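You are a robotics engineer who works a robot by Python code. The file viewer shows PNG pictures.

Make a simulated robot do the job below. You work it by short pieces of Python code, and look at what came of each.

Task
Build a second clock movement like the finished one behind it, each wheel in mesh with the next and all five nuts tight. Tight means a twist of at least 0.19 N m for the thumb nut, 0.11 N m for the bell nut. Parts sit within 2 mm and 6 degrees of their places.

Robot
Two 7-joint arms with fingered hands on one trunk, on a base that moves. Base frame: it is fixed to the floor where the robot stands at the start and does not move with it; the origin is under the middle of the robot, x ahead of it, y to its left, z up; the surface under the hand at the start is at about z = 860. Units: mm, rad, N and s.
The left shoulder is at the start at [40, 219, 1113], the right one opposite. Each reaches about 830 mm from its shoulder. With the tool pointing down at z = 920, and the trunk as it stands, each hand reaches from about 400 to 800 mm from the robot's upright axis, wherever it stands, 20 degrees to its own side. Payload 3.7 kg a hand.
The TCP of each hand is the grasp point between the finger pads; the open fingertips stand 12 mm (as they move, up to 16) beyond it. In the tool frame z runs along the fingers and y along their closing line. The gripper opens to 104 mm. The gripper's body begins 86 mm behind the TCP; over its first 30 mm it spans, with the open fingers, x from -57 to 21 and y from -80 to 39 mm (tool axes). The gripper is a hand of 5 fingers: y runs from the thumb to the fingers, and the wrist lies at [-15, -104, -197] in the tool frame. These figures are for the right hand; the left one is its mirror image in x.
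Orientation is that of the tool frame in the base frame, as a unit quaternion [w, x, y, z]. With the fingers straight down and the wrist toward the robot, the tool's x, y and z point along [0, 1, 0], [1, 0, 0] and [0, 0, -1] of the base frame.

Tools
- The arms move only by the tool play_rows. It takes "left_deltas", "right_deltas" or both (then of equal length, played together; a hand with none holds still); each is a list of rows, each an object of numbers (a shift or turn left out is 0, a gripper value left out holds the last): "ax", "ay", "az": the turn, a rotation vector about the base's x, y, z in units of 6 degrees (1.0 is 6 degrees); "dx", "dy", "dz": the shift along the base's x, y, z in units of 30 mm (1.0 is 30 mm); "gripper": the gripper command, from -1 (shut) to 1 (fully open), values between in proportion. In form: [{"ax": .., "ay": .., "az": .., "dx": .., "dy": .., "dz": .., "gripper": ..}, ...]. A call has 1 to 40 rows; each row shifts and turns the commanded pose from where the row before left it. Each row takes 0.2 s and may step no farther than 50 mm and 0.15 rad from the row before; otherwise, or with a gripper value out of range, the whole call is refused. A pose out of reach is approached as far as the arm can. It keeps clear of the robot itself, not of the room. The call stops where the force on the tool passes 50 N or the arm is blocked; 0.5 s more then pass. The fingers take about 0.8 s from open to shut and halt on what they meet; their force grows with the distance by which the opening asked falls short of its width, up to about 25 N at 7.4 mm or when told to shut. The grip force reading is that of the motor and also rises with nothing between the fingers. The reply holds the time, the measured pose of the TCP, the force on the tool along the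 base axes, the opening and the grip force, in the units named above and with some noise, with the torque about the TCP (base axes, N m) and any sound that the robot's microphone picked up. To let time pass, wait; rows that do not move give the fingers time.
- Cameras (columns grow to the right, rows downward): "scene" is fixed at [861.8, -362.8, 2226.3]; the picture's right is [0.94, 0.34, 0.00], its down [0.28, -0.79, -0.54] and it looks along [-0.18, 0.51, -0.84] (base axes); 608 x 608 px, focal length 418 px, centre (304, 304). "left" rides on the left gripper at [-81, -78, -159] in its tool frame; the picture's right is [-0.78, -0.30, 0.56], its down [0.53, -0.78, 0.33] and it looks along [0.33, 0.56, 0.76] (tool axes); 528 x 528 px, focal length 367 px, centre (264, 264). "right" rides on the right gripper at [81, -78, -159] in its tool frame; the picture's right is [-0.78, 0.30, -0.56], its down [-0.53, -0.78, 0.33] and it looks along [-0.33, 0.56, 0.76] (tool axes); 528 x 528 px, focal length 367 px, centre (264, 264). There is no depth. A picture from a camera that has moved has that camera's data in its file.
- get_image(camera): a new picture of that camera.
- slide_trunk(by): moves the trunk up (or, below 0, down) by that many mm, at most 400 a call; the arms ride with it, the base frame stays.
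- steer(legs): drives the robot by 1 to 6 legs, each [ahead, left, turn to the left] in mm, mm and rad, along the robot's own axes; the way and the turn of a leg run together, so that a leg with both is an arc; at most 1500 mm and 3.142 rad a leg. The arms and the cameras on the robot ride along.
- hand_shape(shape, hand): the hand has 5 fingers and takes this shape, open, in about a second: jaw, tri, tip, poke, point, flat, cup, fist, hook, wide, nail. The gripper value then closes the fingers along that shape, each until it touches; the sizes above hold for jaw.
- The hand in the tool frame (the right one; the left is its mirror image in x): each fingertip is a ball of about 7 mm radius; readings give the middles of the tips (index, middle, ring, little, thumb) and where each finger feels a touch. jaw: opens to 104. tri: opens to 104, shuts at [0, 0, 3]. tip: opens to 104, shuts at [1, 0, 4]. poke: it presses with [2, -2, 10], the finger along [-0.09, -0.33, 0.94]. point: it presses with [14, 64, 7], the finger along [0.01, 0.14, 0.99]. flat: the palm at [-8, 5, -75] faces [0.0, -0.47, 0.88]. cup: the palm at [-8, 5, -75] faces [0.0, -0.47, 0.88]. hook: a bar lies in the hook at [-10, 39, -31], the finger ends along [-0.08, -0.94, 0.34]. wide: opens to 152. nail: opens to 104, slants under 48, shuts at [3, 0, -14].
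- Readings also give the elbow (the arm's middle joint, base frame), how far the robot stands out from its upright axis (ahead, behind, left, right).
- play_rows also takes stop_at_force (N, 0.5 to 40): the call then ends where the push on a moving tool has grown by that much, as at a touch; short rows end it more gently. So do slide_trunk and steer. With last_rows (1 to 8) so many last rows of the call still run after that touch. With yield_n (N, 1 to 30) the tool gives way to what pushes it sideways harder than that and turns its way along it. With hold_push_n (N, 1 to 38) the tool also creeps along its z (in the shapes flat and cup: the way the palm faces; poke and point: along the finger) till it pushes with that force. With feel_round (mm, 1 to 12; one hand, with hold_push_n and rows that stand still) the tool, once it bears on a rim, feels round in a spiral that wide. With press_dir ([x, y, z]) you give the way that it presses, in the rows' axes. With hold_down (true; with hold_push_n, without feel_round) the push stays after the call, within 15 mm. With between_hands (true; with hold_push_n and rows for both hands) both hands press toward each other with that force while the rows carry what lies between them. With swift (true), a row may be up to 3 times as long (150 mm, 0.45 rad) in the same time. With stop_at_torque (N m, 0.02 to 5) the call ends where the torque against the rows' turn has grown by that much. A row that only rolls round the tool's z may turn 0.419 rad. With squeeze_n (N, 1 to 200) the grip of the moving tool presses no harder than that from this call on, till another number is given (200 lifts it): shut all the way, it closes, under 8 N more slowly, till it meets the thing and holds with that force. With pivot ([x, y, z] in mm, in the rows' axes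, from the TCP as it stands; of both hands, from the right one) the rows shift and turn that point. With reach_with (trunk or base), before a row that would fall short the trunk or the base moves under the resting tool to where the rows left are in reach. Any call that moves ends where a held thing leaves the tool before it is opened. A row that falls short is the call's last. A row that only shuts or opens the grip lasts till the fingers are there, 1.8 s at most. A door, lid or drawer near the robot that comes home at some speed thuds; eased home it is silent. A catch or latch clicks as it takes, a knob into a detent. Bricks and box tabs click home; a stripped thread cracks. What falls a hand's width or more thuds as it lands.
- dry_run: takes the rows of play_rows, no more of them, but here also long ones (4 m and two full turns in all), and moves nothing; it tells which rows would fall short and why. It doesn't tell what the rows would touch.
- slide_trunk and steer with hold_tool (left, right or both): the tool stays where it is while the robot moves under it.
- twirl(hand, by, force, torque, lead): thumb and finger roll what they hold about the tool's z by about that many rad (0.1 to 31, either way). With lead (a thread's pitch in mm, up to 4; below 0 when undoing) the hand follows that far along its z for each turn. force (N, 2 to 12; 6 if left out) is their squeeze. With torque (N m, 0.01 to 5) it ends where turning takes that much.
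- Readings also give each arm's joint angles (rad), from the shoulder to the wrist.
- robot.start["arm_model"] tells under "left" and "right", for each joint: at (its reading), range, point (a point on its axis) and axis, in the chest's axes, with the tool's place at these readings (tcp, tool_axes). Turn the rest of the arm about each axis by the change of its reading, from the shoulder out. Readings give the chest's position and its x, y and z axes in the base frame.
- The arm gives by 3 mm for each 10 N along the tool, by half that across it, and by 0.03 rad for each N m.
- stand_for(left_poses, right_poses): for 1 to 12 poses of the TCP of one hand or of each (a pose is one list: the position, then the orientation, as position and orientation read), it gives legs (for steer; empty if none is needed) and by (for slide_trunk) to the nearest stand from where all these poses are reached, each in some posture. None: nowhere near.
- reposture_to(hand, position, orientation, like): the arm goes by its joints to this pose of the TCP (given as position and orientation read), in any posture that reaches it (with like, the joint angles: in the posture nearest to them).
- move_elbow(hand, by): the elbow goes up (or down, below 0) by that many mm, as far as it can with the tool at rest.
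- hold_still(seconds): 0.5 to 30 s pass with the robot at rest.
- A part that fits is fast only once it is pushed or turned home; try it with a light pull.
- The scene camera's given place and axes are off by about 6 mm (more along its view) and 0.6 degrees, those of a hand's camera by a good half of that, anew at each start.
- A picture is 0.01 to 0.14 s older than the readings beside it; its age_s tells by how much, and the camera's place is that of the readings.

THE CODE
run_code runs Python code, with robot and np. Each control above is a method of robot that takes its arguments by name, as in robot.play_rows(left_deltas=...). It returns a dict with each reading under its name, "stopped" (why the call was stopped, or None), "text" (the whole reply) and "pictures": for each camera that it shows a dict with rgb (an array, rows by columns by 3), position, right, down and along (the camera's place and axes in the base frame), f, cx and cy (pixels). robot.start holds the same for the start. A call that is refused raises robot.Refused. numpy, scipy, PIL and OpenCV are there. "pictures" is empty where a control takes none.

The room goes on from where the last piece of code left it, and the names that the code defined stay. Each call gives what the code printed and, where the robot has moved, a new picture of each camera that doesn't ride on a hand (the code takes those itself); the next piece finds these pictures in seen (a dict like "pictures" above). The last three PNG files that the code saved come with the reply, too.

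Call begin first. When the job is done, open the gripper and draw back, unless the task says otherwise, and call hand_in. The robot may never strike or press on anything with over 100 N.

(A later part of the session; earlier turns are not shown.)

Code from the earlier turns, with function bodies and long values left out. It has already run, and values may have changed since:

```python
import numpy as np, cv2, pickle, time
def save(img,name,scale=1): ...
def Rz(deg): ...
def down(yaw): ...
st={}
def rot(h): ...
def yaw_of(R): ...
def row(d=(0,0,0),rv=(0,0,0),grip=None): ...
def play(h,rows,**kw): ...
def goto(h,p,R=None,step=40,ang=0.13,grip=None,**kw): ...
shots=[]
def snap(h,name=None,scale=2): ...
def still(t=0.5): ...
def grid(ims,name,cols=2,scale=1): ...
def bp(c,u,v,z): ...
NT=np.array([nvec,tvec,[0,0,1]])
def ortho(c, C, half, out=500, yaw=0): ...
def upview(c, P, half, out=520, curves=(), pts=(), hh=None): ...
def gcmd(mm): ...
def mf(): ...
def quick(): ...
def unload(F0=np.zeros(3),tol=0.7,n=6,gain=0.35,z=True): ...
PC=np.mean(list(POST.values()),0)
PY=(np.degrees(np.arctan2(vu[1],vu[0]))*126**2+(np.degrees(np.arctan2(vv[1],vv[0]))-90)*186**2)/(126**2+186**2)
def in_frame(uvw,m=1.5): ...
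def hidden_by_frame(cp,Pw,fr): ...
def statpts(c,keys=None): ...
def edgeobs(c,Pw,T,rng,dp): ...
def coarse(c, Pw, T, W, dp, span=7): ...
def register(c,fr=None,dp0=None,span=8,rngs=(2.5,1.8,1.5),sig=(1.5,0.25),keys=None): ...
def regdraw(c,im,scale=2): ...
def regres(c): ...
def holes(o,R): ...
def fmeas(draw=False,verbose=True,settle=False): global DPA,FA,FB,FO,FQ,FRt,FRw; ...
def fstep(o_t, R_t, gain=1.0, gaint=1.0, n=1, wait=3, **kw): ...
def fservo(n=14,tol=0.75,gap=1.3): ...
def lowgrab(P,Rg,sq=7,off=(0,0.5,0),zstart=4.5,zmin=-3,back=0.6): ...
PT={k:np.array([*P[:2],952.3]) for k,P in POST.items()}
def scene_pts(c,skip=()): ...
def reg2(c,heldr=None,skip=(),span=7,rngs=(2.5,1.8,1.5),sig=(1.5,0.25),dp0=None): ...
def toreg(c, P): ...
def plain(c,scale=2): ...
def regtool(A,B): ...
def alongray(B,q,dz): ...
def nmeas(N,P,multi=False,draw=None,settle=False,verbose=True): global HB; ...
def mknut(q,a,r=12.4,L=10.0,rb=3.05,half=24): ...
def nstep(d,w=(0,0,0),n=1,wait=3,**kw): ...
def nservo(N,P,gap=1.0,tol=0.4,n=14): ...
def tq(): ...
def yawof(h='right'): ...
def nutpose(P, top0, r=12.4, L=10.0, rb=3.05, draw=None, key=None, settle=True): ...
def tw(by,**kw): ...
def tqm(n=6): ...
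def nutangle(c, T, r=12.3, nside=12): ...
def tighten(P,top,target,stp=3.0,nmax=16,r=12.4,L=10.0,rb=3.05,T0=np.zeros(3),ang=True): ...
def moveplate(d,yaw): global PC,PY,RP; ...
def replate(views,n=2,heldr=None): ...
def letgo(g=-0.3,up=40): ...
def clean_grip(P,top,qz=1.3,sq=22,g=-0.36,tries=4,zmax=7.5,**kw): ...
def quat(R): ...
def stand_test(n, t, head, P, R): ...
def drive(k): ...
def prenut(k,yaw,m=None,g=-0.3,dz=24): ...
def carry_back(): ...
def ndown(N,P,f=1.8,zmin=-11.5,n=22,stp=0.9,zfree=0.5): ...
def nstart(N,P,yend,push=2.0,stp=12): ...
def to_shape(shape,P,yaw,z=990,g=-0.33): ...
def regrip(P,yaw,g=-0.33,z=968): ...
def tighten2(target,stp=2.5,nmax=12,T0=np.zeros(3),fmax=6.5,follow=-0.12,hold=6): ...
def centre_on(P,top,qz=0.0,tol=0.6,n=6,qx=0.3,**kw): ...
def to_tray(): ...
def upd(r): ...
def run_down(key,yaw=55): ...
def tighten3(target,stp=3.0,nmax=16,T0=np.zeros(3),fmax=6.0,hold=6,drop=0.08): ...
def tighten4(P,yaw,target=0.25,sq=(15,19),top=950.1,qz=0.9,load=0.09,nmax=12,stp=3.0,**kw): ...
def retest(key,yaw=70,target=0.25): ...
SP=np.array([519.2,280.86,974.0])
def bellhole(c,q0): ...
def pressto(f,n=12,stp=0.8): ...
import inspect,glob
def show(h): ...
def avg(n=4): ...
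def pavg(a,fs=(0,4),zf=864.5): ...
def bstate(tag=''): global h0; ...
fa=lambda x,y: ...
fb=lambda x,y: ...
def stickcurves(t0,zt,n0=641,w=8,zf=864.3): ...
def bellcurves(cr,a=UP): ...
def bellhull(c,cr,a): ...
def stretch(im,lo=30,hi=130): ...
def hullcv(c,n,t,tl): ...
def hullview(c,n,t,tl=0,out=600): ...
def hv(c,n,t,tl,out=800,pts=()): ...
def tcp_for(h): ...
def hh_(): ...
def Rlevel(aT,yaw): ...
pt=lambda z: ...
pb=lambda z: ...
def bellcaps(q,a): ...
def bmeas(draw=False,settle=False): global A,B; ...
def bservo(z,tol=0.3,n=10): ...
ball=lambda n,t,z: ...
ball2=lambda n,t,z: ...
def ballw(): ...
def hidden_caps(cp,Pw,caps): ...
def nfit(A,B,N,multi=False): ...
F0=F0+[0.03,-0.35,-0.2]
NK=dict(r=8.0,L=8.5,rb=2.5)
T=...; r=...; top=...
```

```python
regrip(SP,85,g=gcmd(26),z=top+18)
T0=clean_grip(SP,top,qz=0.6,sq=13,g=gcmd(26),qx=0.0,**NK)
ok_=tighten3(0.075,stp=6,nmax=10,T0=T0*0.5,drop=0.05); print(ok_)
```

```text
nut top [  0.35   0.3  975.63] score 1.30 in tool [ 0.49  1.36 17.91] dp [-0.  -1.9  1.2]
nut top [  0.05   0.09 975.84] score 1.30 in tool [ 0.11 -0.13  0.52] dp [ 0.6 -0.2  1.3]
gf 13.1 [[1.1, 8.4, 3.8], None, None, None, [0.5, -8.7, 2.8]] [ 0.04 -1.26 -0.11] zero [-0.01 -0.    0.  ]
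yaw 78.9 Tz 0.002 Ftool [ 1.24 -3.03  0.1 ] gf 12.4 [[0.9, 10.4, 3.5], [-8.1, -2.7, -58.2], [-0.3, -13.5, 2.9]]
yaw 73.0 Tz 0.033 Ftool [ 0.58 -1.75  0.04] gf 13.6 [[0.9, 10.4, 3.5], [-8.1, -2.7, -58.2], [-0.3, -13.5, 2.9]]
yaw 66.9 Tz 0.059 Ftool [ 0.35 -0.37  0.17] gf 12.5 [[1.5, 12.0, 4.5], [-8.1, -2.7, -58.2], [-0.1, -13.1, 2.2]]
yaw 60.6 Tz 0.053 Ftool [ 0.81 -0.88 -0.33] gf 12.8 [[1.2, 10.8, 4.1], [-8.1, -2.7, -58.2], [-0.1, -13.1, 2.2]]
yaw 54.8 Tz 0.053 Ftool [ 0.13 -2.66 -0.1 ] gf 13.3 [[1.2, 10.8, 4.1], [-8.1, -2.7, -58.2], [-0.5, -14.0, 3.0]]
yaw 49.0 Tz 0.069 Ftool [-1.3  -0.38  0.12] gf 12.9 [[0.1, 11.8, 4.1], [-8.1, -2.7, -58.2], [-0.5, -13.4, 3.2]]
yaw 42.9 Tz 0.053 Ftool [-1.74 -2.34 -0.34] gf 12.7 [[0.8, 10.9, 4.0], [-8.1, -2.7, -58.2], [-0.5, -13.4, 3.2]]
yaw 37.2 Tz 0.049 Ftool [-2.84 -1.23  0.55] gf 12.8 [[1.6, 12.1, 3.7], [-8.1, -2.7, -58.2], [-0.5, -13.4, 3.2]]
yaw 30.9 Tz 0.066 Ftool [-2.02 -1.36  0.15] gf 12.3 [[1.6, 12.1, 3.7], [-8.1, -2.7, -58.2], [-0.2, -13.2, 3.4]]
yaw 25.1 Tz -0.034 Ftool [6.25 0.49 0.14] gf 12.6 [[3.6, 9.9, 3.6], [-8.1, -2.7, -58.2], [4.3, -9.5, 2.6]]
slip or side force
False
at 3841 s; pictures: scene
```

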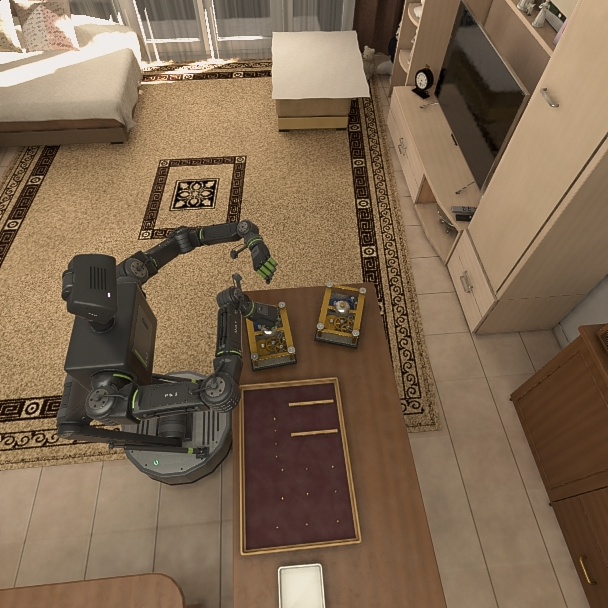

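```python
play('right',[row(grip=gcmd(28)),row()],squeeze_n=200); print(mf())
to_shape('tri',SP,80,z=1015,g=gcmd(26))
top=centre_on(SP,top,qz=0.9,qx=0.0,draw='a.png',**NK); print(top,mf(),st['right_fingertips'])
def bang():
    A,B=quick(); qt=B['rR'].T@(np.array([SP[0],SP[1],top])-B['rp']); reg2(B,(qt+[0,0,3],qt+[0,0,6],10.5)); return nutangle(B,np.array([SP[0]+.2,SP[1]+.2,top]),7.9)
print([bang() for i in range(3)])
```

```text
[-1.26  2.78 -0.72]
nut top [  0.35   0.14 975.62] score 1.29 in tool [-1.03 -0.02 17.97] dp [ 0.2 -1.3  0.2]
nut top [  0.41   0.42 975.34] score 1.29 in tool [-0.47  1.1   2.31] dp [-0.8 -0.5 -0.6]
nut top [  0.44   0.34 975.34] score 1.33 in tool [0.54 0.11 1.59] dp [-0.3 -0.7 -0.2]
975.3393840018407 [-0.01  0.17 -0.15] [[8.7, 19.9, 3.2], [-9.1, 20.0, 3.3], [-24.9, -7.6, -55.2], [-36.2, -8.3, -60.7], [0.2, -20.5, 3.4]]
[(16.1, 0.04), (15.7, 0.04), (14.1, 0.03)]
at 3855 s; pictures: scene, a.png
```

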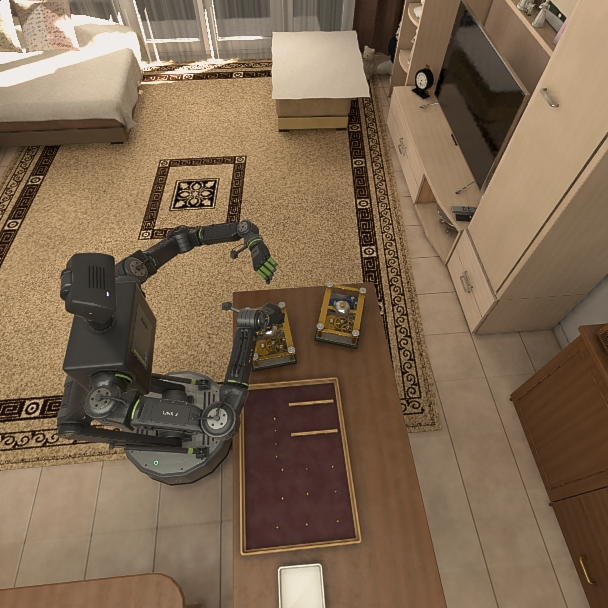

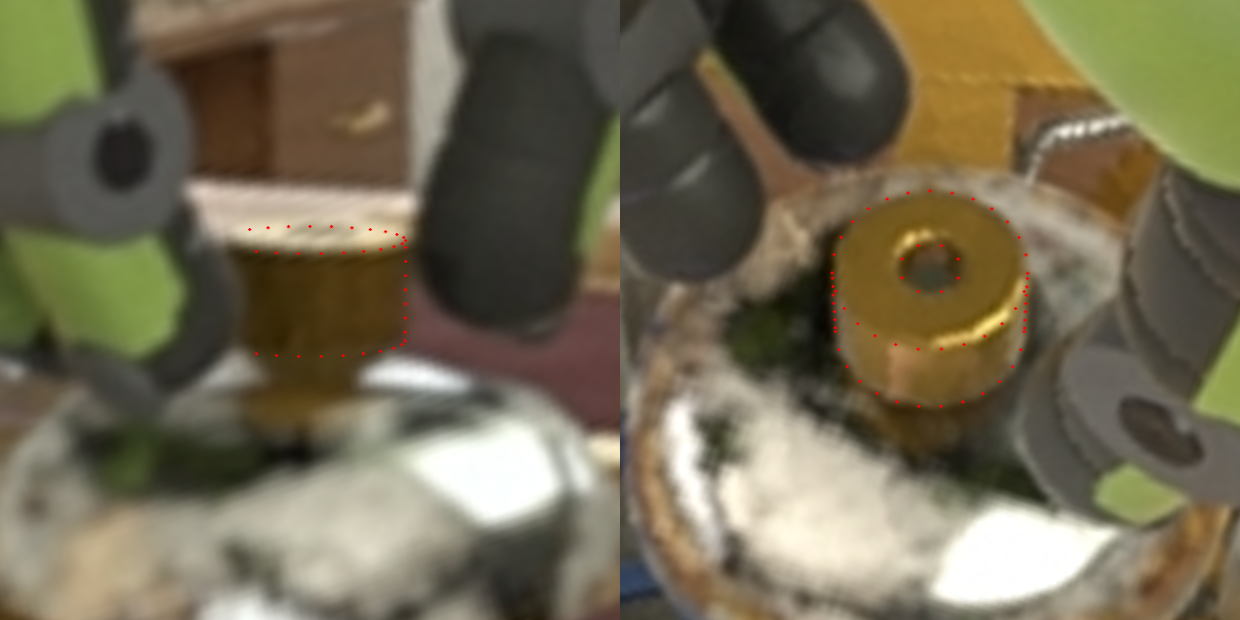

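```python
T0=clean_grip(SP,top,qz=0.7,sq=15,g=gcmd(26),qx=0.0,**NK); print(st['right_fingertips'])
ok_=tighten3(0.145,stp=3,nmax=16,T0=T0*0.5,drop=0.06,fmax=5.5); print(ok_,st['right_touch'],bang())
```

```text
nut top [  0.49   0.38 975.31] score 1.32 in tool [0.45 0.2  1.7 ] dp [-0.2 -0.7 -0.2]
nut top [  0.46   0.43 975.27] score 1.30 in tool [0.38 0.9  0.18] dp [-0.3  0.   0.4]
nut top [  0.49   0.42 975.27] score 1.31 in tool [-0.11  0.56  0.97] dp [-0.8 -0.1  0.3]
gf 14.1 [[4.3, 6.2, 3.9], [-5.6, 4.7, 3.5], None, None, [-0.1, -8.1, 2.4]] [-0.06 -0.15  0.42] zero [ 0.01 -0.   -0.  ]
[[8.5, 9.1, 4.2], [-8.7, 9.6, 4.0], [-25.2, -6.0, -63.6], [-37.6, -6.2, -70.5], [-0.4, -13.4, 2.9]]
yaw 77.3 Tz 0.031 Ftool [ 1.33 -3.07  0.29] gf 14.8 [[9.3, 8.0, 2.8], [-9.3, 9.4, 3.9], [-0.8, -13.3, 3.4]]
yaw 74.4 Tz 0.061 Ftool [ 2.17 -2.75 -0.28] gf 15.1 [[9.3, 8.0, 2.8], [-9.3, 9.4, 3.9], [-0.8, -13.3, 3.4]]
yaw 71.6 Tz 0.068 Ftool [ 0.24 -2.54 -0.2 ] gf 15.0 [[9.3, 8.0, 2.8], [-9.0, 9.7, 2.8], [-0.6, -13.6, 2.3]]
yaw 68.3 Tz 0.071 Ftool [-0.09 -2.65  0.5 ] gf 14.6 [[9.3, 8.0, 2.8], [-9.0, 9.7, 2.8], [-0.5, -12.8, 2.3]]
yaw 65.4 Tz 0.021 Ftool [ 1.01 -2.99 -0.26] gf 15.1 [[9.1, 7.0, 2.6], [-8.9, 8.7, 4.1], [2.0, -12.7, 2.9]]
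yaw 62.6 Tz 0.014 Ftool [ 2.58 -1.75 -0.  ] gf 14.7 [[7.8, 6.5, 2.5], [-8.9, 8.7, 4.1], [1.1, -12.7, 3.4]]
yaw 59.5 Tz 0.011 Ftool [ 2.73 -4.04  0.01] gf 14.8 [[9.4, 7.1, 2.8], [-9.7, 9.8, 3.6], [-0.9, -12.9, 2.3]]
slip or side force
False [[3.7, 5.0, 2.7], [-7.2, 6.3, 3.8], None, None, [-0.9, -8.2, 3.0]] (20.3, 0.13)
at 3874 s; pictures: scene
```

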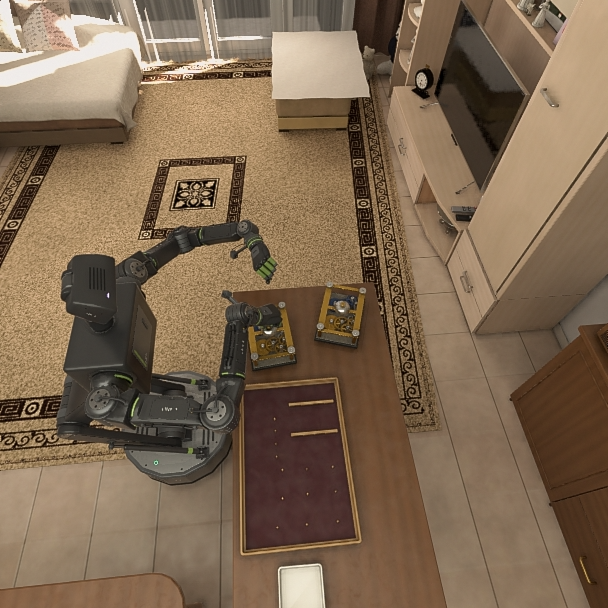

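```python
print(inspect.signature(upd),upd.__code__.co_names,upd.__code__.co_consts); print([k for k in st if 'sound' in k.lower() or 'heard' in k.lower()]); 
c_hold=snap('right')
play('right',[row(grip=gcmd(26)),row()],squeeze_n=200); T,qn=nutpose(SP,top,draw='b.png',**NK); print([bang() for i in range(3)])
cs=[c for c in shots if c['hand']=='right'][-14:]; print([(c['id'],round(yaw_of(c['tR']))) for c in cs])
sel=[cs[3],cs[8],c_hold,cs[-1]]
grid([stretch(ortho(c,[SP[0]+.4,SP[1]+.4,975.3],11,450,0),30,220) for c in sel],'a.png',4)
```

```text
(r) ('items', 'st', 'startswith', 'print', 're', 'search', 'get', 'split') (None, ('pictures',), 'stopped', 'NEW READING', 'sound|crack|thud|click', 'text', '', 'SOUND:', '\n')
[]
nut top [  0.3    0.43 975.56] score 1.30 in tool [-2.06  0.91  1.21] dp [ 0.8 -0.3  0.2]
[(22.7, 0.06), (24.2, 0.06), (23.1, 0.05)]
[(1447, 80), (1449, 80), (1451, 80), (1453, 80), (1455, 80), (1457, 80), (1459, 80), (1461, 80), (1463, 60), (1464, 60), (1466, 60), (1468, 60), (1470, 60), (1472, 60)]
at 3877 s; pictures: scene, b.png, a.png
```

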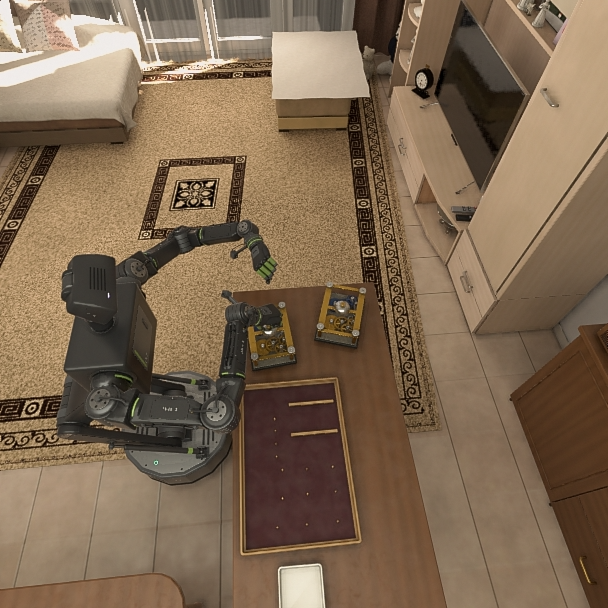

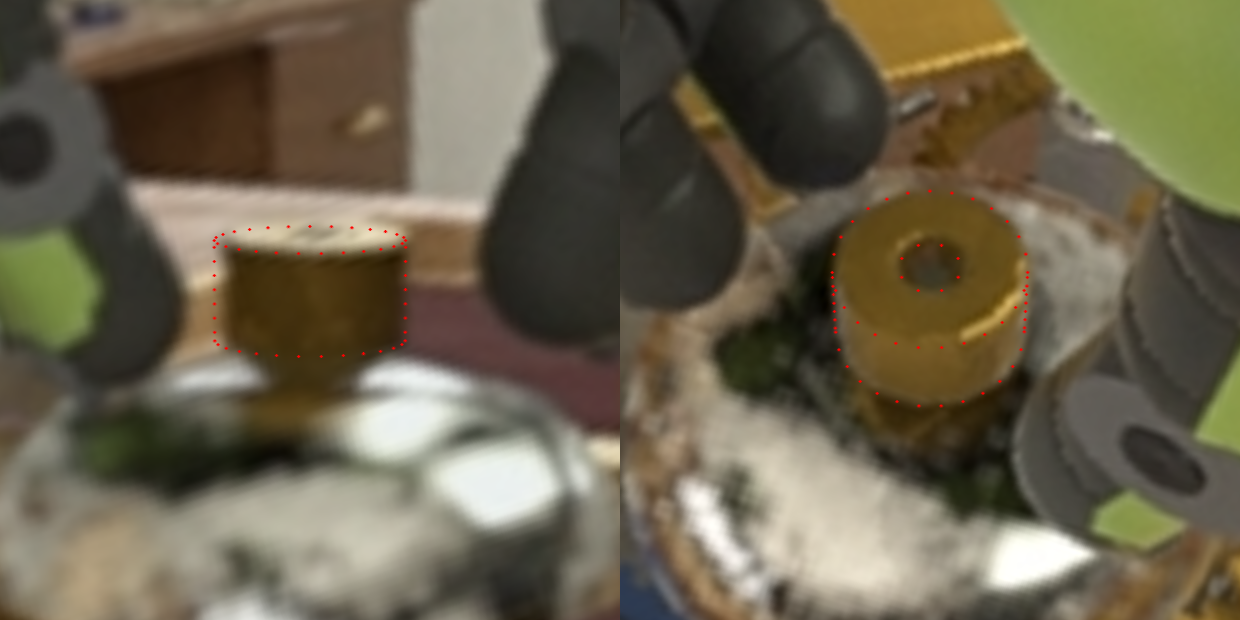

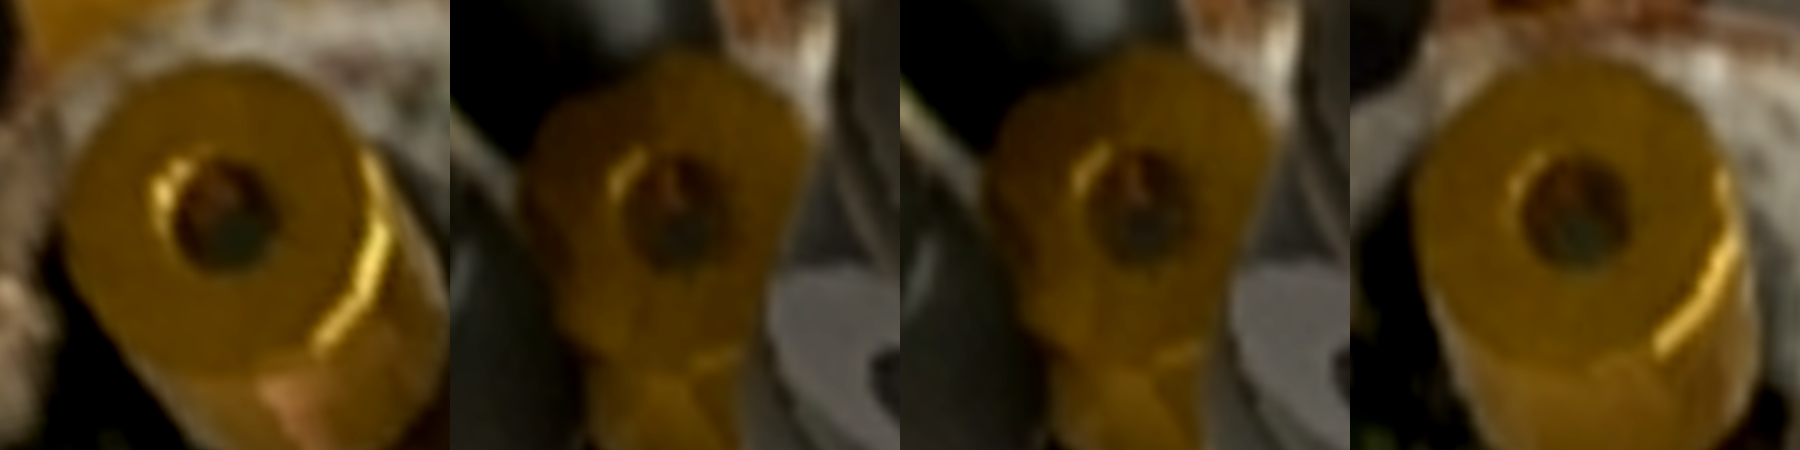

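```python
def turnlog(target,stp=3.0,nmax=16,T0=np.zeros(3),fmax=6.5,hold=6,follow=0.12,sq2=None,load=0.04):
    F=np.zeros(3); log=[]
    for i in range(nmax):
        R=rot('right'); cor=R[:,1]*np.clip(follow*(R.T@F)[1],-.5,.5)-R[:,0]*np.clip(0.0*(R.T@F)[0],-.5,.5)
        rr=play('right',[row(cor,[0,0,np.radians(-stp)])]+[row()]*2)
        T_,F=tqm(3); tz=(T_-T0)[2]; ft=np.array(st['right_fingertips']); log.append(tz)
        print('yaw %.1f Tz %.3f'%(yawof(),tz),'Ftool',rot('right').T@F,'gf',st['right_finger_force'],ft[[0,1,4]].tolist(),[st['right_touch'][j] for j in (0,1,4)])
        if rr['stopped'] or np.linalg.norm(F[:2])>fmax: print('side force'); return False
        if sq2 and tz>load: play('right',[row(),row()],squeeze_n=sq2); sq2=None
        if tz>target:
            T_,F=tqm(hold); print('  held Tz %.3f'%(T_-T0)[2],F,st['right_touch'])
            if (T_-T0)[2]>target-0.012: return True
    return False
def nutpic():
    A,B=quick(); qt=B['rR'].T@(np.array([SP[0],SP[1],top])-B['rp']); reg2(B,(qt+[0,0,3],qt+[0,0,6],10.5)); return stretch(ortho(B,[SP[0]+.4,SP[1]+.4,975.4],11,450,0),30,220)
top=975.4; regrip(SP,80,g=gcmd(26),z=top+18); centre_on(SP,top,qz=0.7,qx=0.0,**NK); NP=[cs[3] and stretch(ortho(cs[3],[SP[0]+.4,SP[1]+.4,975.4],11,450,0),30,220),nutpic()]
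T0=clean_grip(SP,top,qz=0.7,sq=15,g=gcmd(26),qx=0.0,**NK)
ok_=turnlog(0.14,T0=T0*0.5,sq2=19,nmax=14); print(ok_)
play('right',[row(grip=gcmd(26)),row()],squeeze_n=200)
regrip(SP,80,g=gcmd(26),z=top+18); centre_on(SP,top,qz=0.7,qx=0.0,**NK); NP.append(nutpic()); grid(NP,'a.png',3)
```

```text
nut top [  0.36   0.29 975.61] score 1.29 in tool [ 0.21  0.51 17.8 ] dp [-1.4 -0.5  1.2]
nut top [  0.28   0.27 975.61] score 1.30 in tool [ 0.67 -1.08 -0.11] dp [-0.8 -0.  -1.5]
nut top [  0.59   0.39 975.28] score 1.30 in tool [0.81 0.74 1.73] dp [ 0.4 -0.7  0.5]
nut top [  0.44   0.36 975.45] score 1.28 in tool [0.08 1.64 1.15] dp [-0.6 -0.4 -0.1]
nut top [  0.55   0.44 975.24] score 1.31 in tool [-0.6   0.04  0.74] dp [ 0.  -1.6  0.2]
nut top [  0.51   0.44 975.24] score 1.30 in tool [-0.61  0.51  1.36] dp [0.  0.2 0.4]
nut top [  0.48   0.51 975.3 ] score 1.30 in tool [-0.5   0.09  0.59] dp [ 0.1 -0.2  0.7]
gf 11.2 [[6.2, 5.2, 3.9], [-6.2, 3.6, 4.9], None, None, [0.0, -8.7, 2.4]] [0.21 0.9  0.83] zero [ 0.   -0.01 -0.01]
yaw 76.6 Tz 0.010 Ftool [ 1.02  1.   -1.3 ] gf 12.3 [[8.6, 7.6, 4.4], [-8.5, 8.0, 4.2], [0.2, -13.8, 3.1]] [[6.4, 3.2, 4.1], [-5.7, 5.2, 4.5], [0.2, -9.3, 2.6]]
yaw 73.7 Tz 0.020 Ftool [-1.29 -0.96 -1.81] gf 15.2 [[8.4, 7.0, 4.2], [-9.0, 8.1, 3.5], [-2.4, -14.0, 1.4]] [[5.3, 4.6, 3.9], [-7.0, 4.6, 5.8], [-1.2, -9.0, 3.6]]
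yaw 70.8 Tz 0.073 Ftool [-0.18  1.62 -1.19] gf 15.1 [[8.4, 7.0, 4.2], [-9.0, 8.1, 3.5], [-2.4, -14.0, 1.4]] [[4.9, 3.6, 4.0], [-6.6, 5.3, 6.5], [-1.5, -9.4, 1.7]]
yaw 68.0 Tz 0.073 Ftool [-0.79  0.33 -2.39] gf 18.6 [[8.6, 6.5, 3.7], [-8.8, 7.6, 2.9], [-2.0, -14.0, 2.2]] [[4.4, 4.3, 4.2], [-6.1, 5.3, 6.2], [-1.5, -8.6, 2.9]]
yaw 65.0 Tz 0.140 Ftool [ 0.81  0.22 -3.07] gf 19.2 [[8.6, 6.5, 3.7], [-8.8, 7.6, 2.9], [-2.0, -14.0, 2.2]] [[5.1, 4.2, 3.3], [-5.3, 5.4, 5.7], [0.4, -8.9, 2.1]]
yaw 61.9 Tz 0.117 Ftool [-0.11  1.6  -3.05] gf 19.2 [[8.8, 6.9, 3.1], [-8.8, 7.6, 2.9], [0.2, -13.6, 3.1]] [[6.7, 5.5, 2.5], [-6.0, 5.2, 6.0], [1.6, -9.9, 2.3]]
yaw 59.1 Tz 0.110 Ftool [-1.35  0.76 -3.88] gf 19.6 [[9.3, 7.3, 3.6], [-7.9, 7.9, 4.6], [0.2, -13.6, 3.1]] [[5.1, 5.1, 4.1], [-6.1, 4.9, 5.6], [0.9, -8.4, 3.0]]
yaw 55.8 Tz 0.087 Ftool [-1.34 -2.87 -3.51] gf 18.9 [[9.8, 6.7, 2.9], [-8.0, 7.0, 4.6], [0.2, -13.6, 3.1]] [[5.8, 3.8, 3.3], [-6.4, 4.9, 5.3], [1.3, -8.5, 2.9]]
yaw 53.0 Tz 0.110 Ftool [-1.94 -1.   -1.5 ] gf 19.0 [[9.8, 6.7, 2.9], [-7.8, 8.6, 4.0], [0.2, -13.6, 3.1]] [[6.8, 4.0, 2.7], [-6.0, 4.9, 6.0], [0.9, -8.9, 3.2]]
yaw 50.0 Tz 0.113 Ftool [-2.46 -2.24 -1.67] gf 18.9 [[9.8, 6.7, 2.9], [-7.8, 8.6, 4.0], [0.2, -13.6, 3.1]] [[6.3, 4.4, 2.5], [-5.9, 3.3, 5.9], [1.3, -8.4, 3.2]]
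yaw 47.2 Tz 0.100 Ftool [-2.87 -0.47 -1.49] gf 19.1 [[9.8, 6.7, 2.9], [-7.8, 8.6, 4.0], [0.2, -13.6, 3.1]] [[5.4, 3.9, 3.1], [-6.2, 5.7, 5.8], [1.2, -9.5, 3.1]]
yaw 44.1 Tz 0.110 Ftool [-3.24 -0.04 -2.89] gf 18.8 [[9.8, 6.7, 2.9], [-7.8, 8.6, 4.0], [0.2, -13.6, 3.1]] [[7.1, 3.7, 2.5], [-5.8, 5.0, 5.6], [0.7, -9.3, 2.6]]
yaw 41.0 Tz 0.083 Ftool [-1.7  -0.44 -2.96] gf 19.6 [[8.6, 7.0, 3.6], [-12.1, 6.1, 4.5], [2.1, -11.5, 1.5]] [[4.8, 4.6, 4.8], [-8.3, 3.8, 4.9], [1.4, -7.5, 2.1]]
yaw 37.5 Tz -0.017 Ftool [-2.19 -1.81 -3.63] gf 19.1 [[10.6, 7.4, 3.8], [-9.5, 7.9, 4.0], [2.7, -13.2, 1.6]] [[5.5, 5.2, 3.8], [-5.4, 5.6, 4.2], [1.3, -8.4, 1.9]]
False
nut top [  0.39   0.19 975.58] score 1.30 in tool [ 0.29  2.05 19.18] dp [-0.4 -0.6 -0.3]
nut top [  0.54   0.51 975.  ] score 1.34 in tool [-1.32 -0.72  0.96] dp [-1.1 -0.4  1.7]
nut top [  0.49   0.41 975.26] score 1.30 in tool [-0.27  0.23  1.  ] dp [-0.3  0.4  0.1]
at 3927 s; pictures: scene, a.png
```

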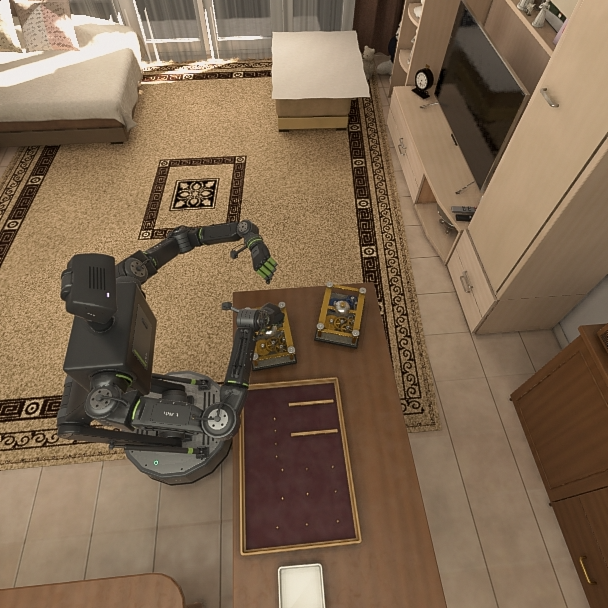

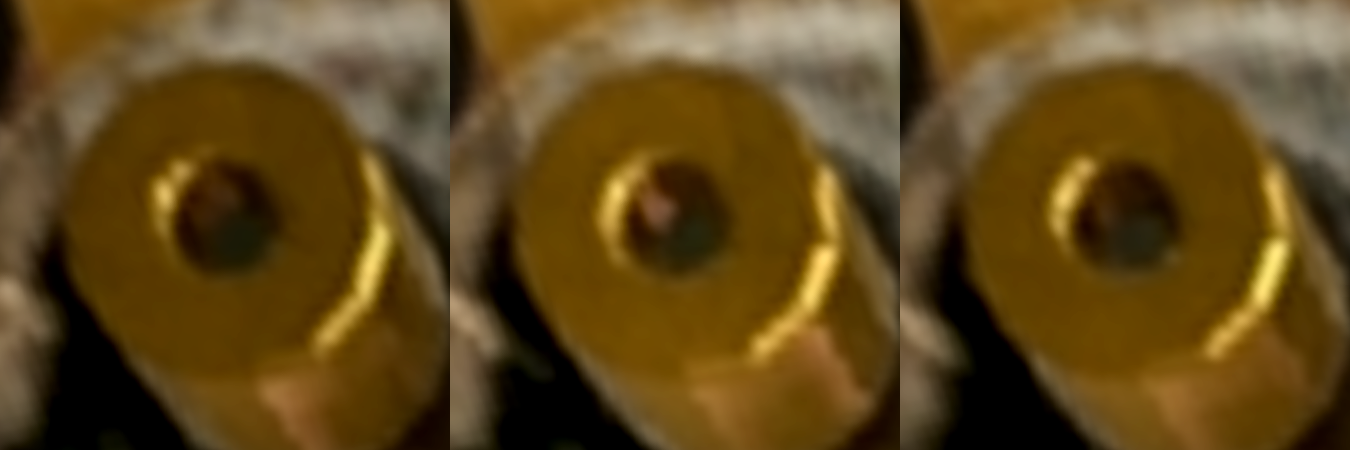

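```python
T0=clean_grip(SP,top,qz=0.9,sq=15,g=gcmd(26),qx=0.0,**NK)
ok_=turnlog(0.14,T0=T0*0.5,sq2=23,nmax=12,stp=2.5,load=0.035); print(ok_)
A,B=quick(); save(upview(A,SP+[0,0,-5],26,900),'b.png')
play('right',[row(grip=gcmd(26)),row()],squeeze_n=200)
regrip(SP,80,g=gcmd(26),z=top+18); centre_on(SP,top,qz=0.7,qx=0.0,**NK); NP.append(nutpic()); grid(NP,'a.png',4)
```

```text
nut top [  0.51   0.38 975.35] score 1.31 in tool [-0.08  0.4   1.37] dp [-0.3  0.3  0.5]
gf 15.0 [[5.6, 6.1, 6.3], [-6.7, 6.1, 2.7], None, None, [0.9, -7.9, 3.7]] [-1.08 -0.4   0.52] zero [ 0.01  0.01 -0.  ]
yaw 77.3 Tz 0.041 Ftool [ 2.09 -0.74 -1.2 ] gf 15.2 [[9.8, 5.7, 4.6], [-7.3, 10.2, 3.8], [-0.1, -13.3, 2.4]] [[6.3, 4.5, 5.7], [-4.0, 7.6, 4.4], [-0.7, -8.4, 2.8]]
yaw 74.9 Tz 0.007 Ftool [ -2.65 -19.49  -1.92] gf 23.3 [[7.1, -8.5, 0.3], [-9.9, -5.0, -3.0], [0.6, -5.9, 0.9]] [None, [-4.9, -0.9, 0.3], [-0.2, -2.8, 1.1]]
side force
False
STOPPED: stopped in row 2 (right hand): the force on the tool changed by as much as was asked; the commanded pose now lies on the row's line, as far along as the tool got
goto off [ 0.3   4.94 -3.3 ] 0.3540593398534845
nut top [  0.05  -0.63 974.23] score 0.52 in tool [ 1.7  -8.76 18.45] dp [2.  2.2 2.7]
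STOPPED: stopped in row 3 (right hand): the force on the tool changed by as much as was asked; the commanded pose now lies on the row's line, as far along as the tool got
nut top [  0.92  -0.76 970.93] score 0.54 in tool [ 0.03 -6.73 19.08] dp [1.7 1.5 2.5]
STOPPED: stopped in row 2 (right hand): the force on the tool changed by as much as was asked; the commanded pose now lies on the row's line, as far along as the tool got
nut top [ -0.95  -1.15 973.59] score 0.56 in tool [ 1.88 -6.6  17.36] dp [2.  0.9 2.5]
STOPPED: stopped in row 2 (right hand): the force on the tool changed by as much as was asked; the commanded pose now lies on the row's line, as far along as the tool got
nut top [  0.76   0.66 976.72] score 0.57 in tool [ 0.93 -3.11 13.84] dp [1.8 1.1 2.4]
STOPPED: stopped in row 2 (right hand): the force on the tool changed by as much as was asked; the commanded pose now lies on the row's line, as far along as the tool got
nut top [ -0.3    0.42 980.09] score 0.56 in tool [ 0.76 -4.43 10.2 ] dp [1.8 0.8 2.7]
STOPPED: stopped in row 2 (right hand): the force on the tool changed by as much as was asked; the commanded pose now lies on the row's line, as far along as the tool got
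nut top [  0.52   0.42 977.79] score 0.52 in tool [ 1.26 -5.49 12.94] dp [1.9 1.3 2.7]
STOPPED: stopped in row 2 (right hand): the force on the tool changed by as much as was asked; the commanded pose now lies on the row's line, as far along as the tool got
at 3950 s; pictures: scene, b.png, a.png
```

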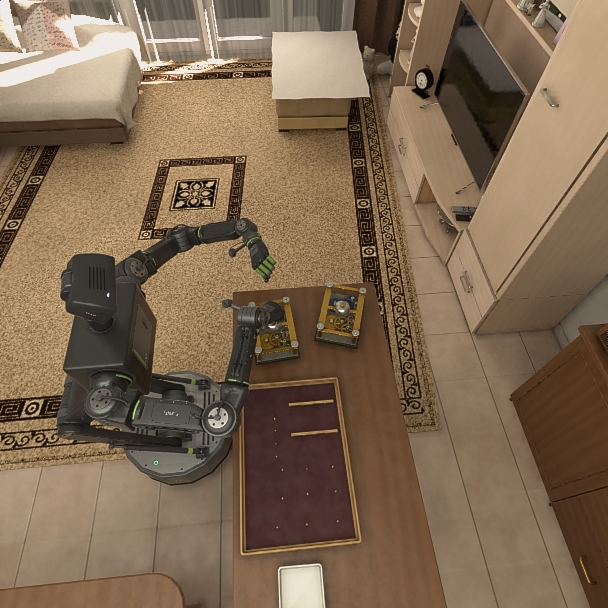

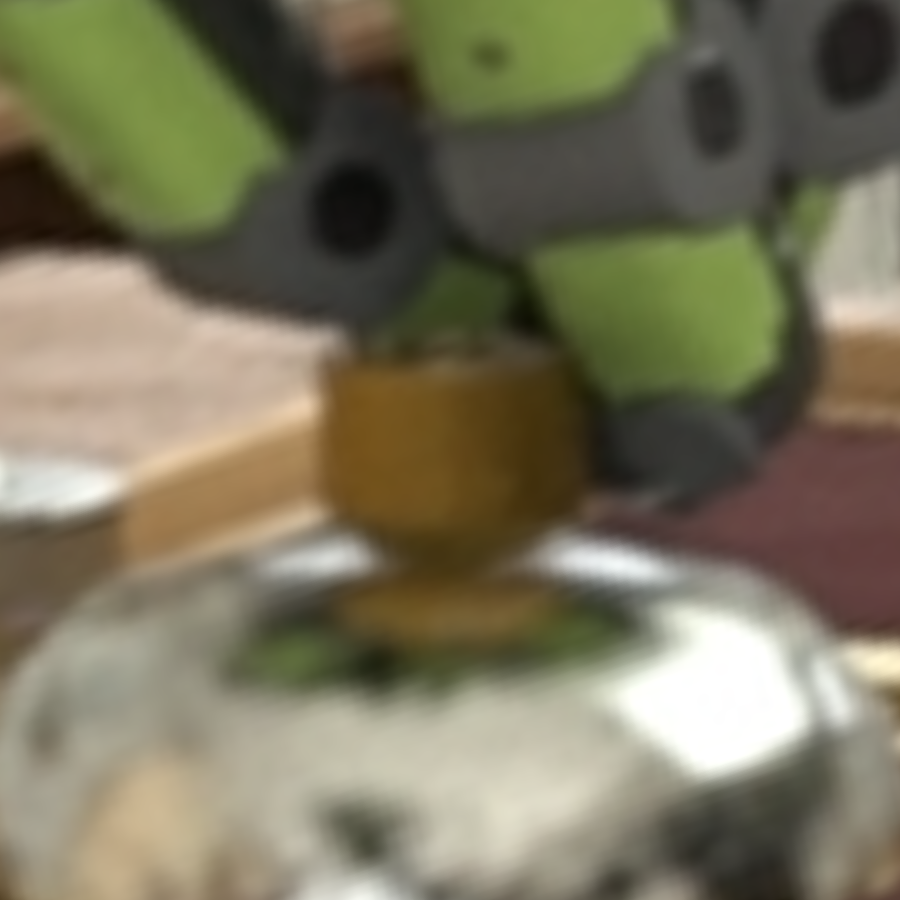

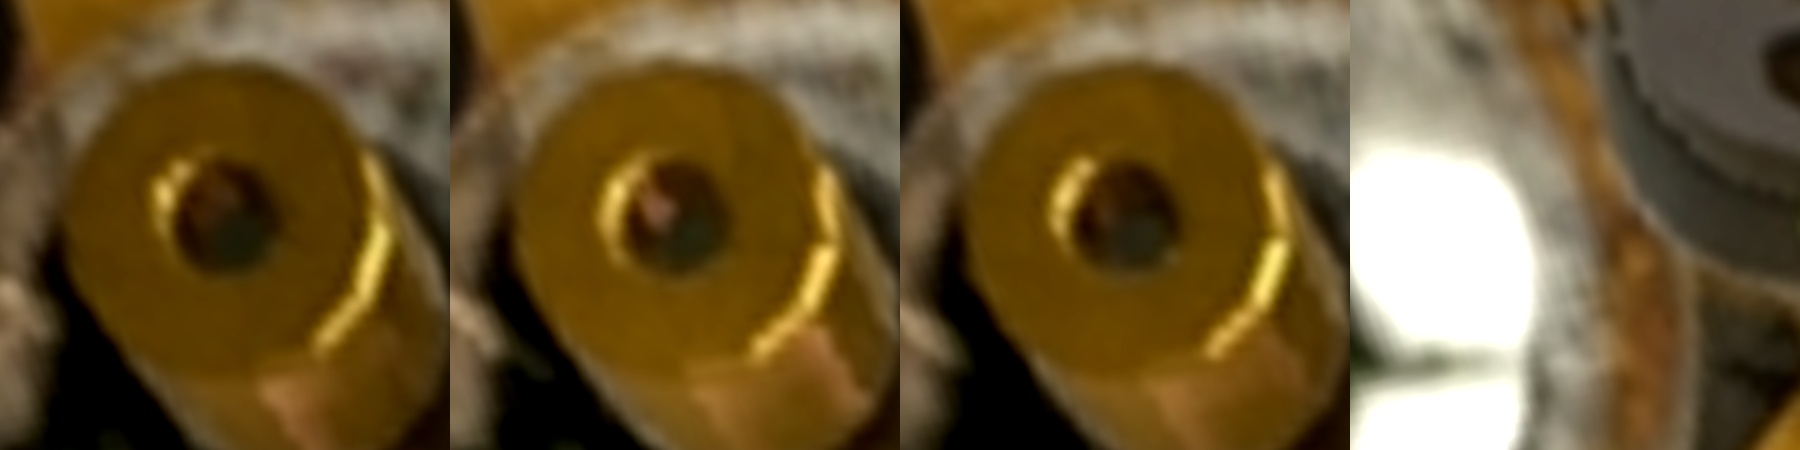

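```python
still(); show('right'); print(mf(),st['right_touch'],st['right_fingertips'])
A,B=quick(); save(upview(A,SP+[0,0,-15],70,1000,hh=50,pts=[SP]),'b.png')
r=play('right',[row([0,0,3])]*14,stop_at_force=5); still(); show('right'); print(mf())
A,B=quick(); save(plain(B),'a.png'); save(upview(A,SP+[0,0,-40],140,1400,hh=80,pts=[SP]),'c.png')
```

```text
right pos [521.  283.7 987.5] yaw 80.1 zaxis [-0.004, -0.004, -1.0] F [-0.1, 0.6, 1.3] T [0.03, 0.0, -0.01] gap 26.2 gf 0.1
[-0.01 -0.29  0.51] [[6.9, 21.8, 12.4], None, None, None, None] [[9.5, 21.3, 3.8], [-8.4, 19.9, 4.8], [-25.2, -6.7, -55.7], [-35.0, -7.5, -61.8], [0.5, -20.8, 3.2]]
right pos [ 520.2  284.4 1028.6] yaw 80.1 zaxis [-0.004, -0.004, -1.0] F [0.8, 0.3, 1.0] T [-0.01, -0.01, 0.02] gap 25.8 gf 0.1
[-0.11 -0.15 -0.23]
at 3954 s; pictures: scene, b.png, a.png, c.png
```

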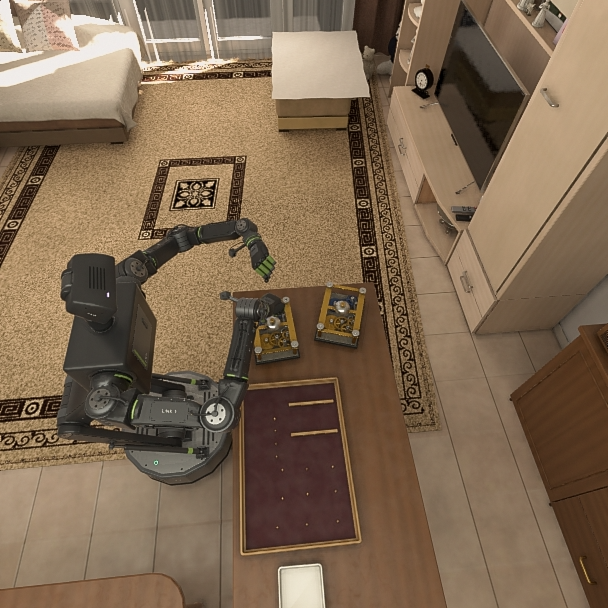

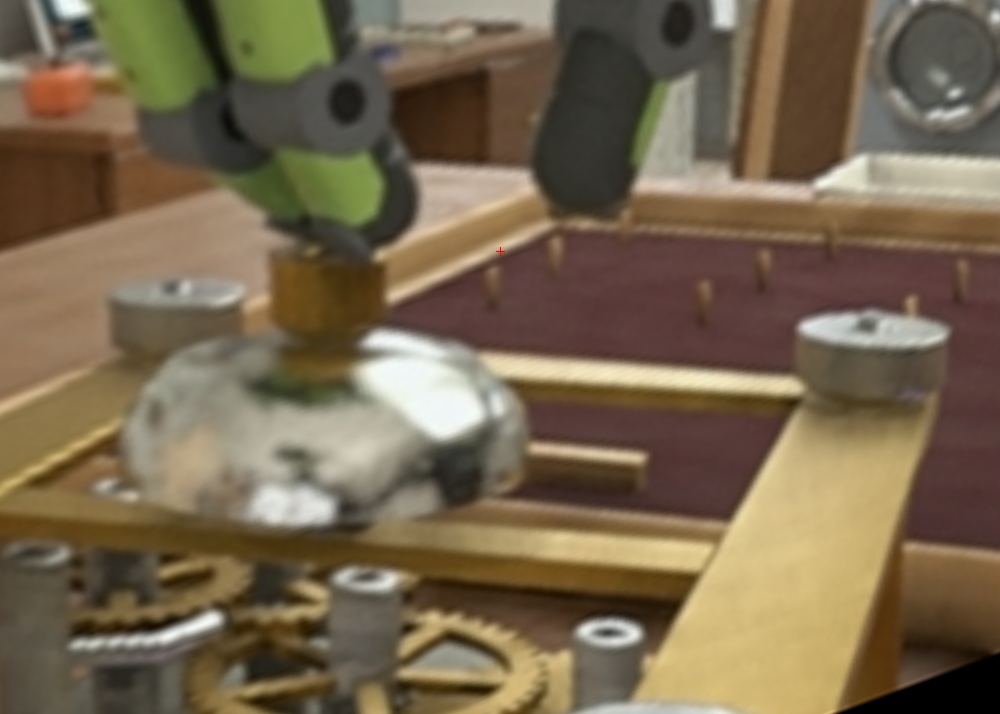

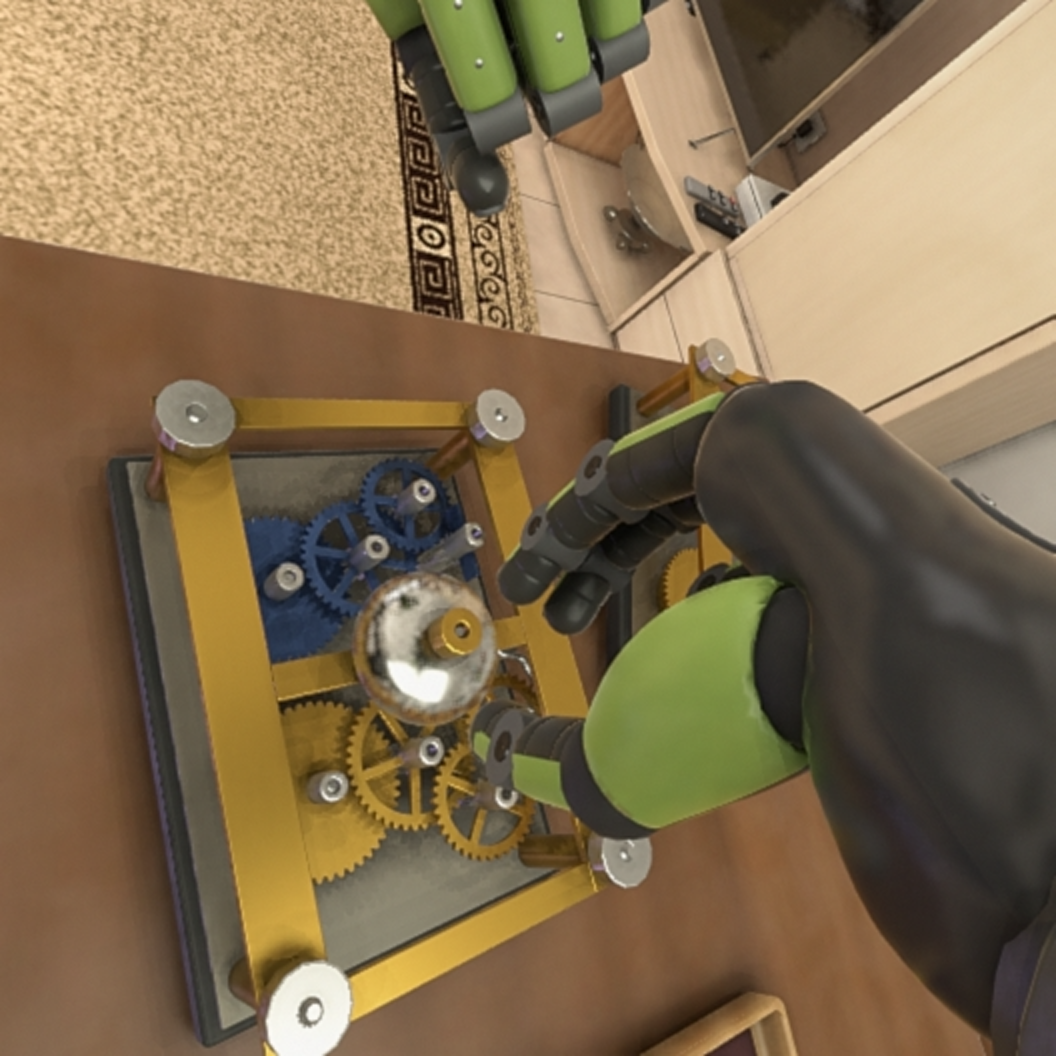

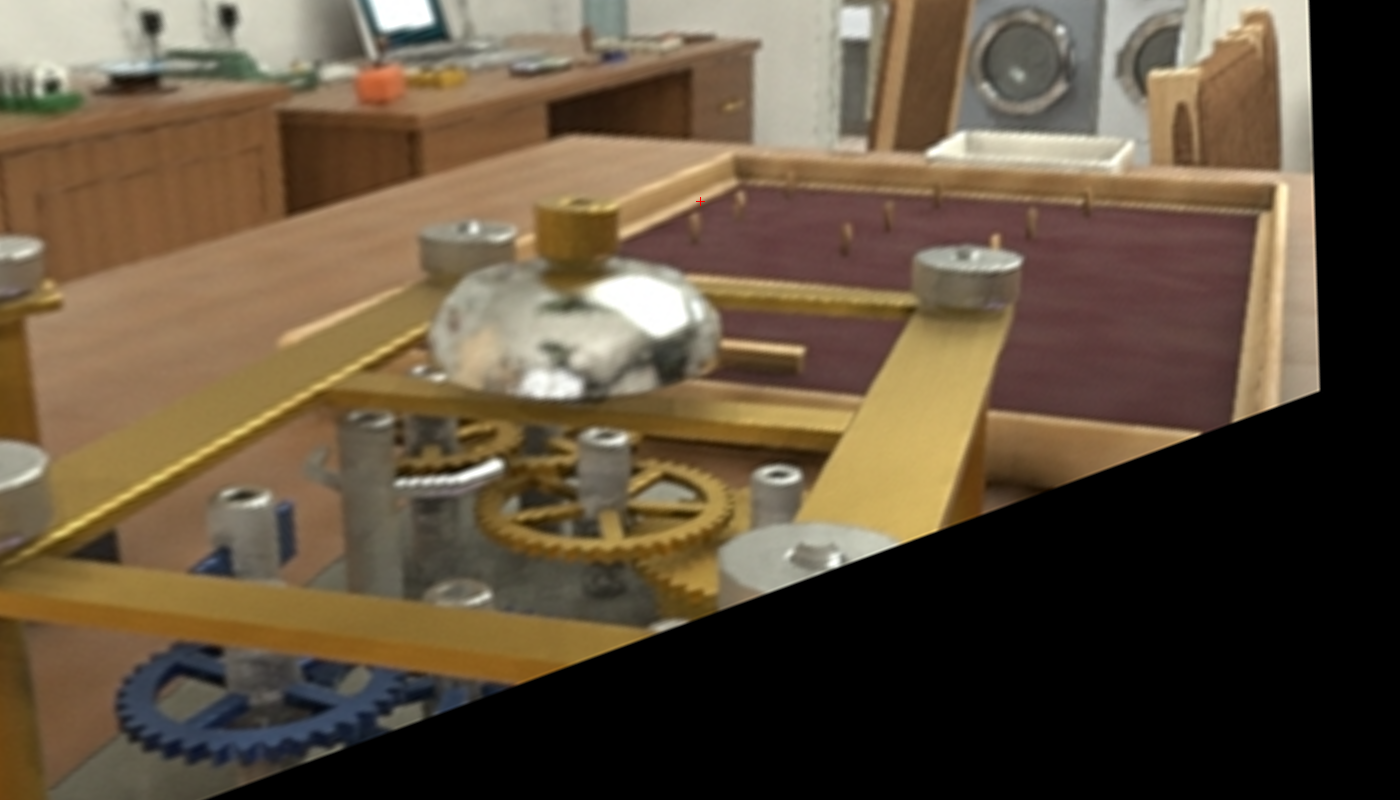

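```python
def plate_from(B,px):
    P0=np.array([PT[k][:2] for k in px]); P1=np.array([bp(B,u/2,v/2,952.5)[:2] for u,v in px.values()])
    a0,a1=P0-P0.mean(0),P1-P1.mean(0); yaw=np.degrees(np.arctan2((a0[:,0]*a1[:,1]-a0[:,1]*a1[:,0]).sum(),(a0*a1).sum()))
    d=P1.mean(0)-(PC[:2]+Rz(yaw)[:2,:2]@(P0.mean(0)-PC[:2])); return d,yaw
def shiftplate(fn):
    global SP
    rel=Rz(-PY)@(SP-PC); fn(); SP=PC+Rz(PY)@rel; print('PC',PC,'PY',PY,'SP',SP)
PC_before,PY_before=PC.copy(),PY
d,yw=plate_from(B,dict(NL=(196,412),FL=(500,415),FR=(627,855),NR=(310,1010))); print(d,yw)
shiftplate(lambda:moveplate(d,yw)); shiftplate(lambda:replate([A,B]))
reg2(B,None); save(regdraw(B,plain(B)),'a.png'); print(PC-PC_before,PY-PY_before,NT@(PC-PC_before))
print(nutpose(SP,975.4,draw='b.png',**NK))
```

```text
[ 2.21 23.71] -1.2987924552823775
PC [521.89 304.7  952.  ] PY 29.93383136820919 SP [521.4  304.58 974.  ]
plate moved [2.64 1.91 0.1 ] cams [[-0.4, -0.2, -0.3, -0.0, 0.0, -0.1], [0.4, 0.2, 0.4, 0.0, -0.1, -0.0]]
plate moved [-0.03  0.01  0.01] cams [[-0.4, -0.2, -0.3, -0.0, 0.0, -0.1], [0.4, 0.2, 0.4, 0.0, -0.1, -0.0]]
PC [524.51 306.62 952.  ] PY 30.043966103335826 SP [524.02 306.5  974.  ]
[ 4.82 25.63  0.  ] -1.1886577201557422 [15.2  21.19  0.  ]
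nut top [  0.16   0.23 975.5 ] score 1.33 in tool [ 0.4  22.34 53.75] dp [0.6 0.4 1.2]
(array([524.18, 306.73, 975.5 ]), array([ 0.4 , 22.34, 53.75]))
at 3955 s; pictures: scene, a.png, b.png
```

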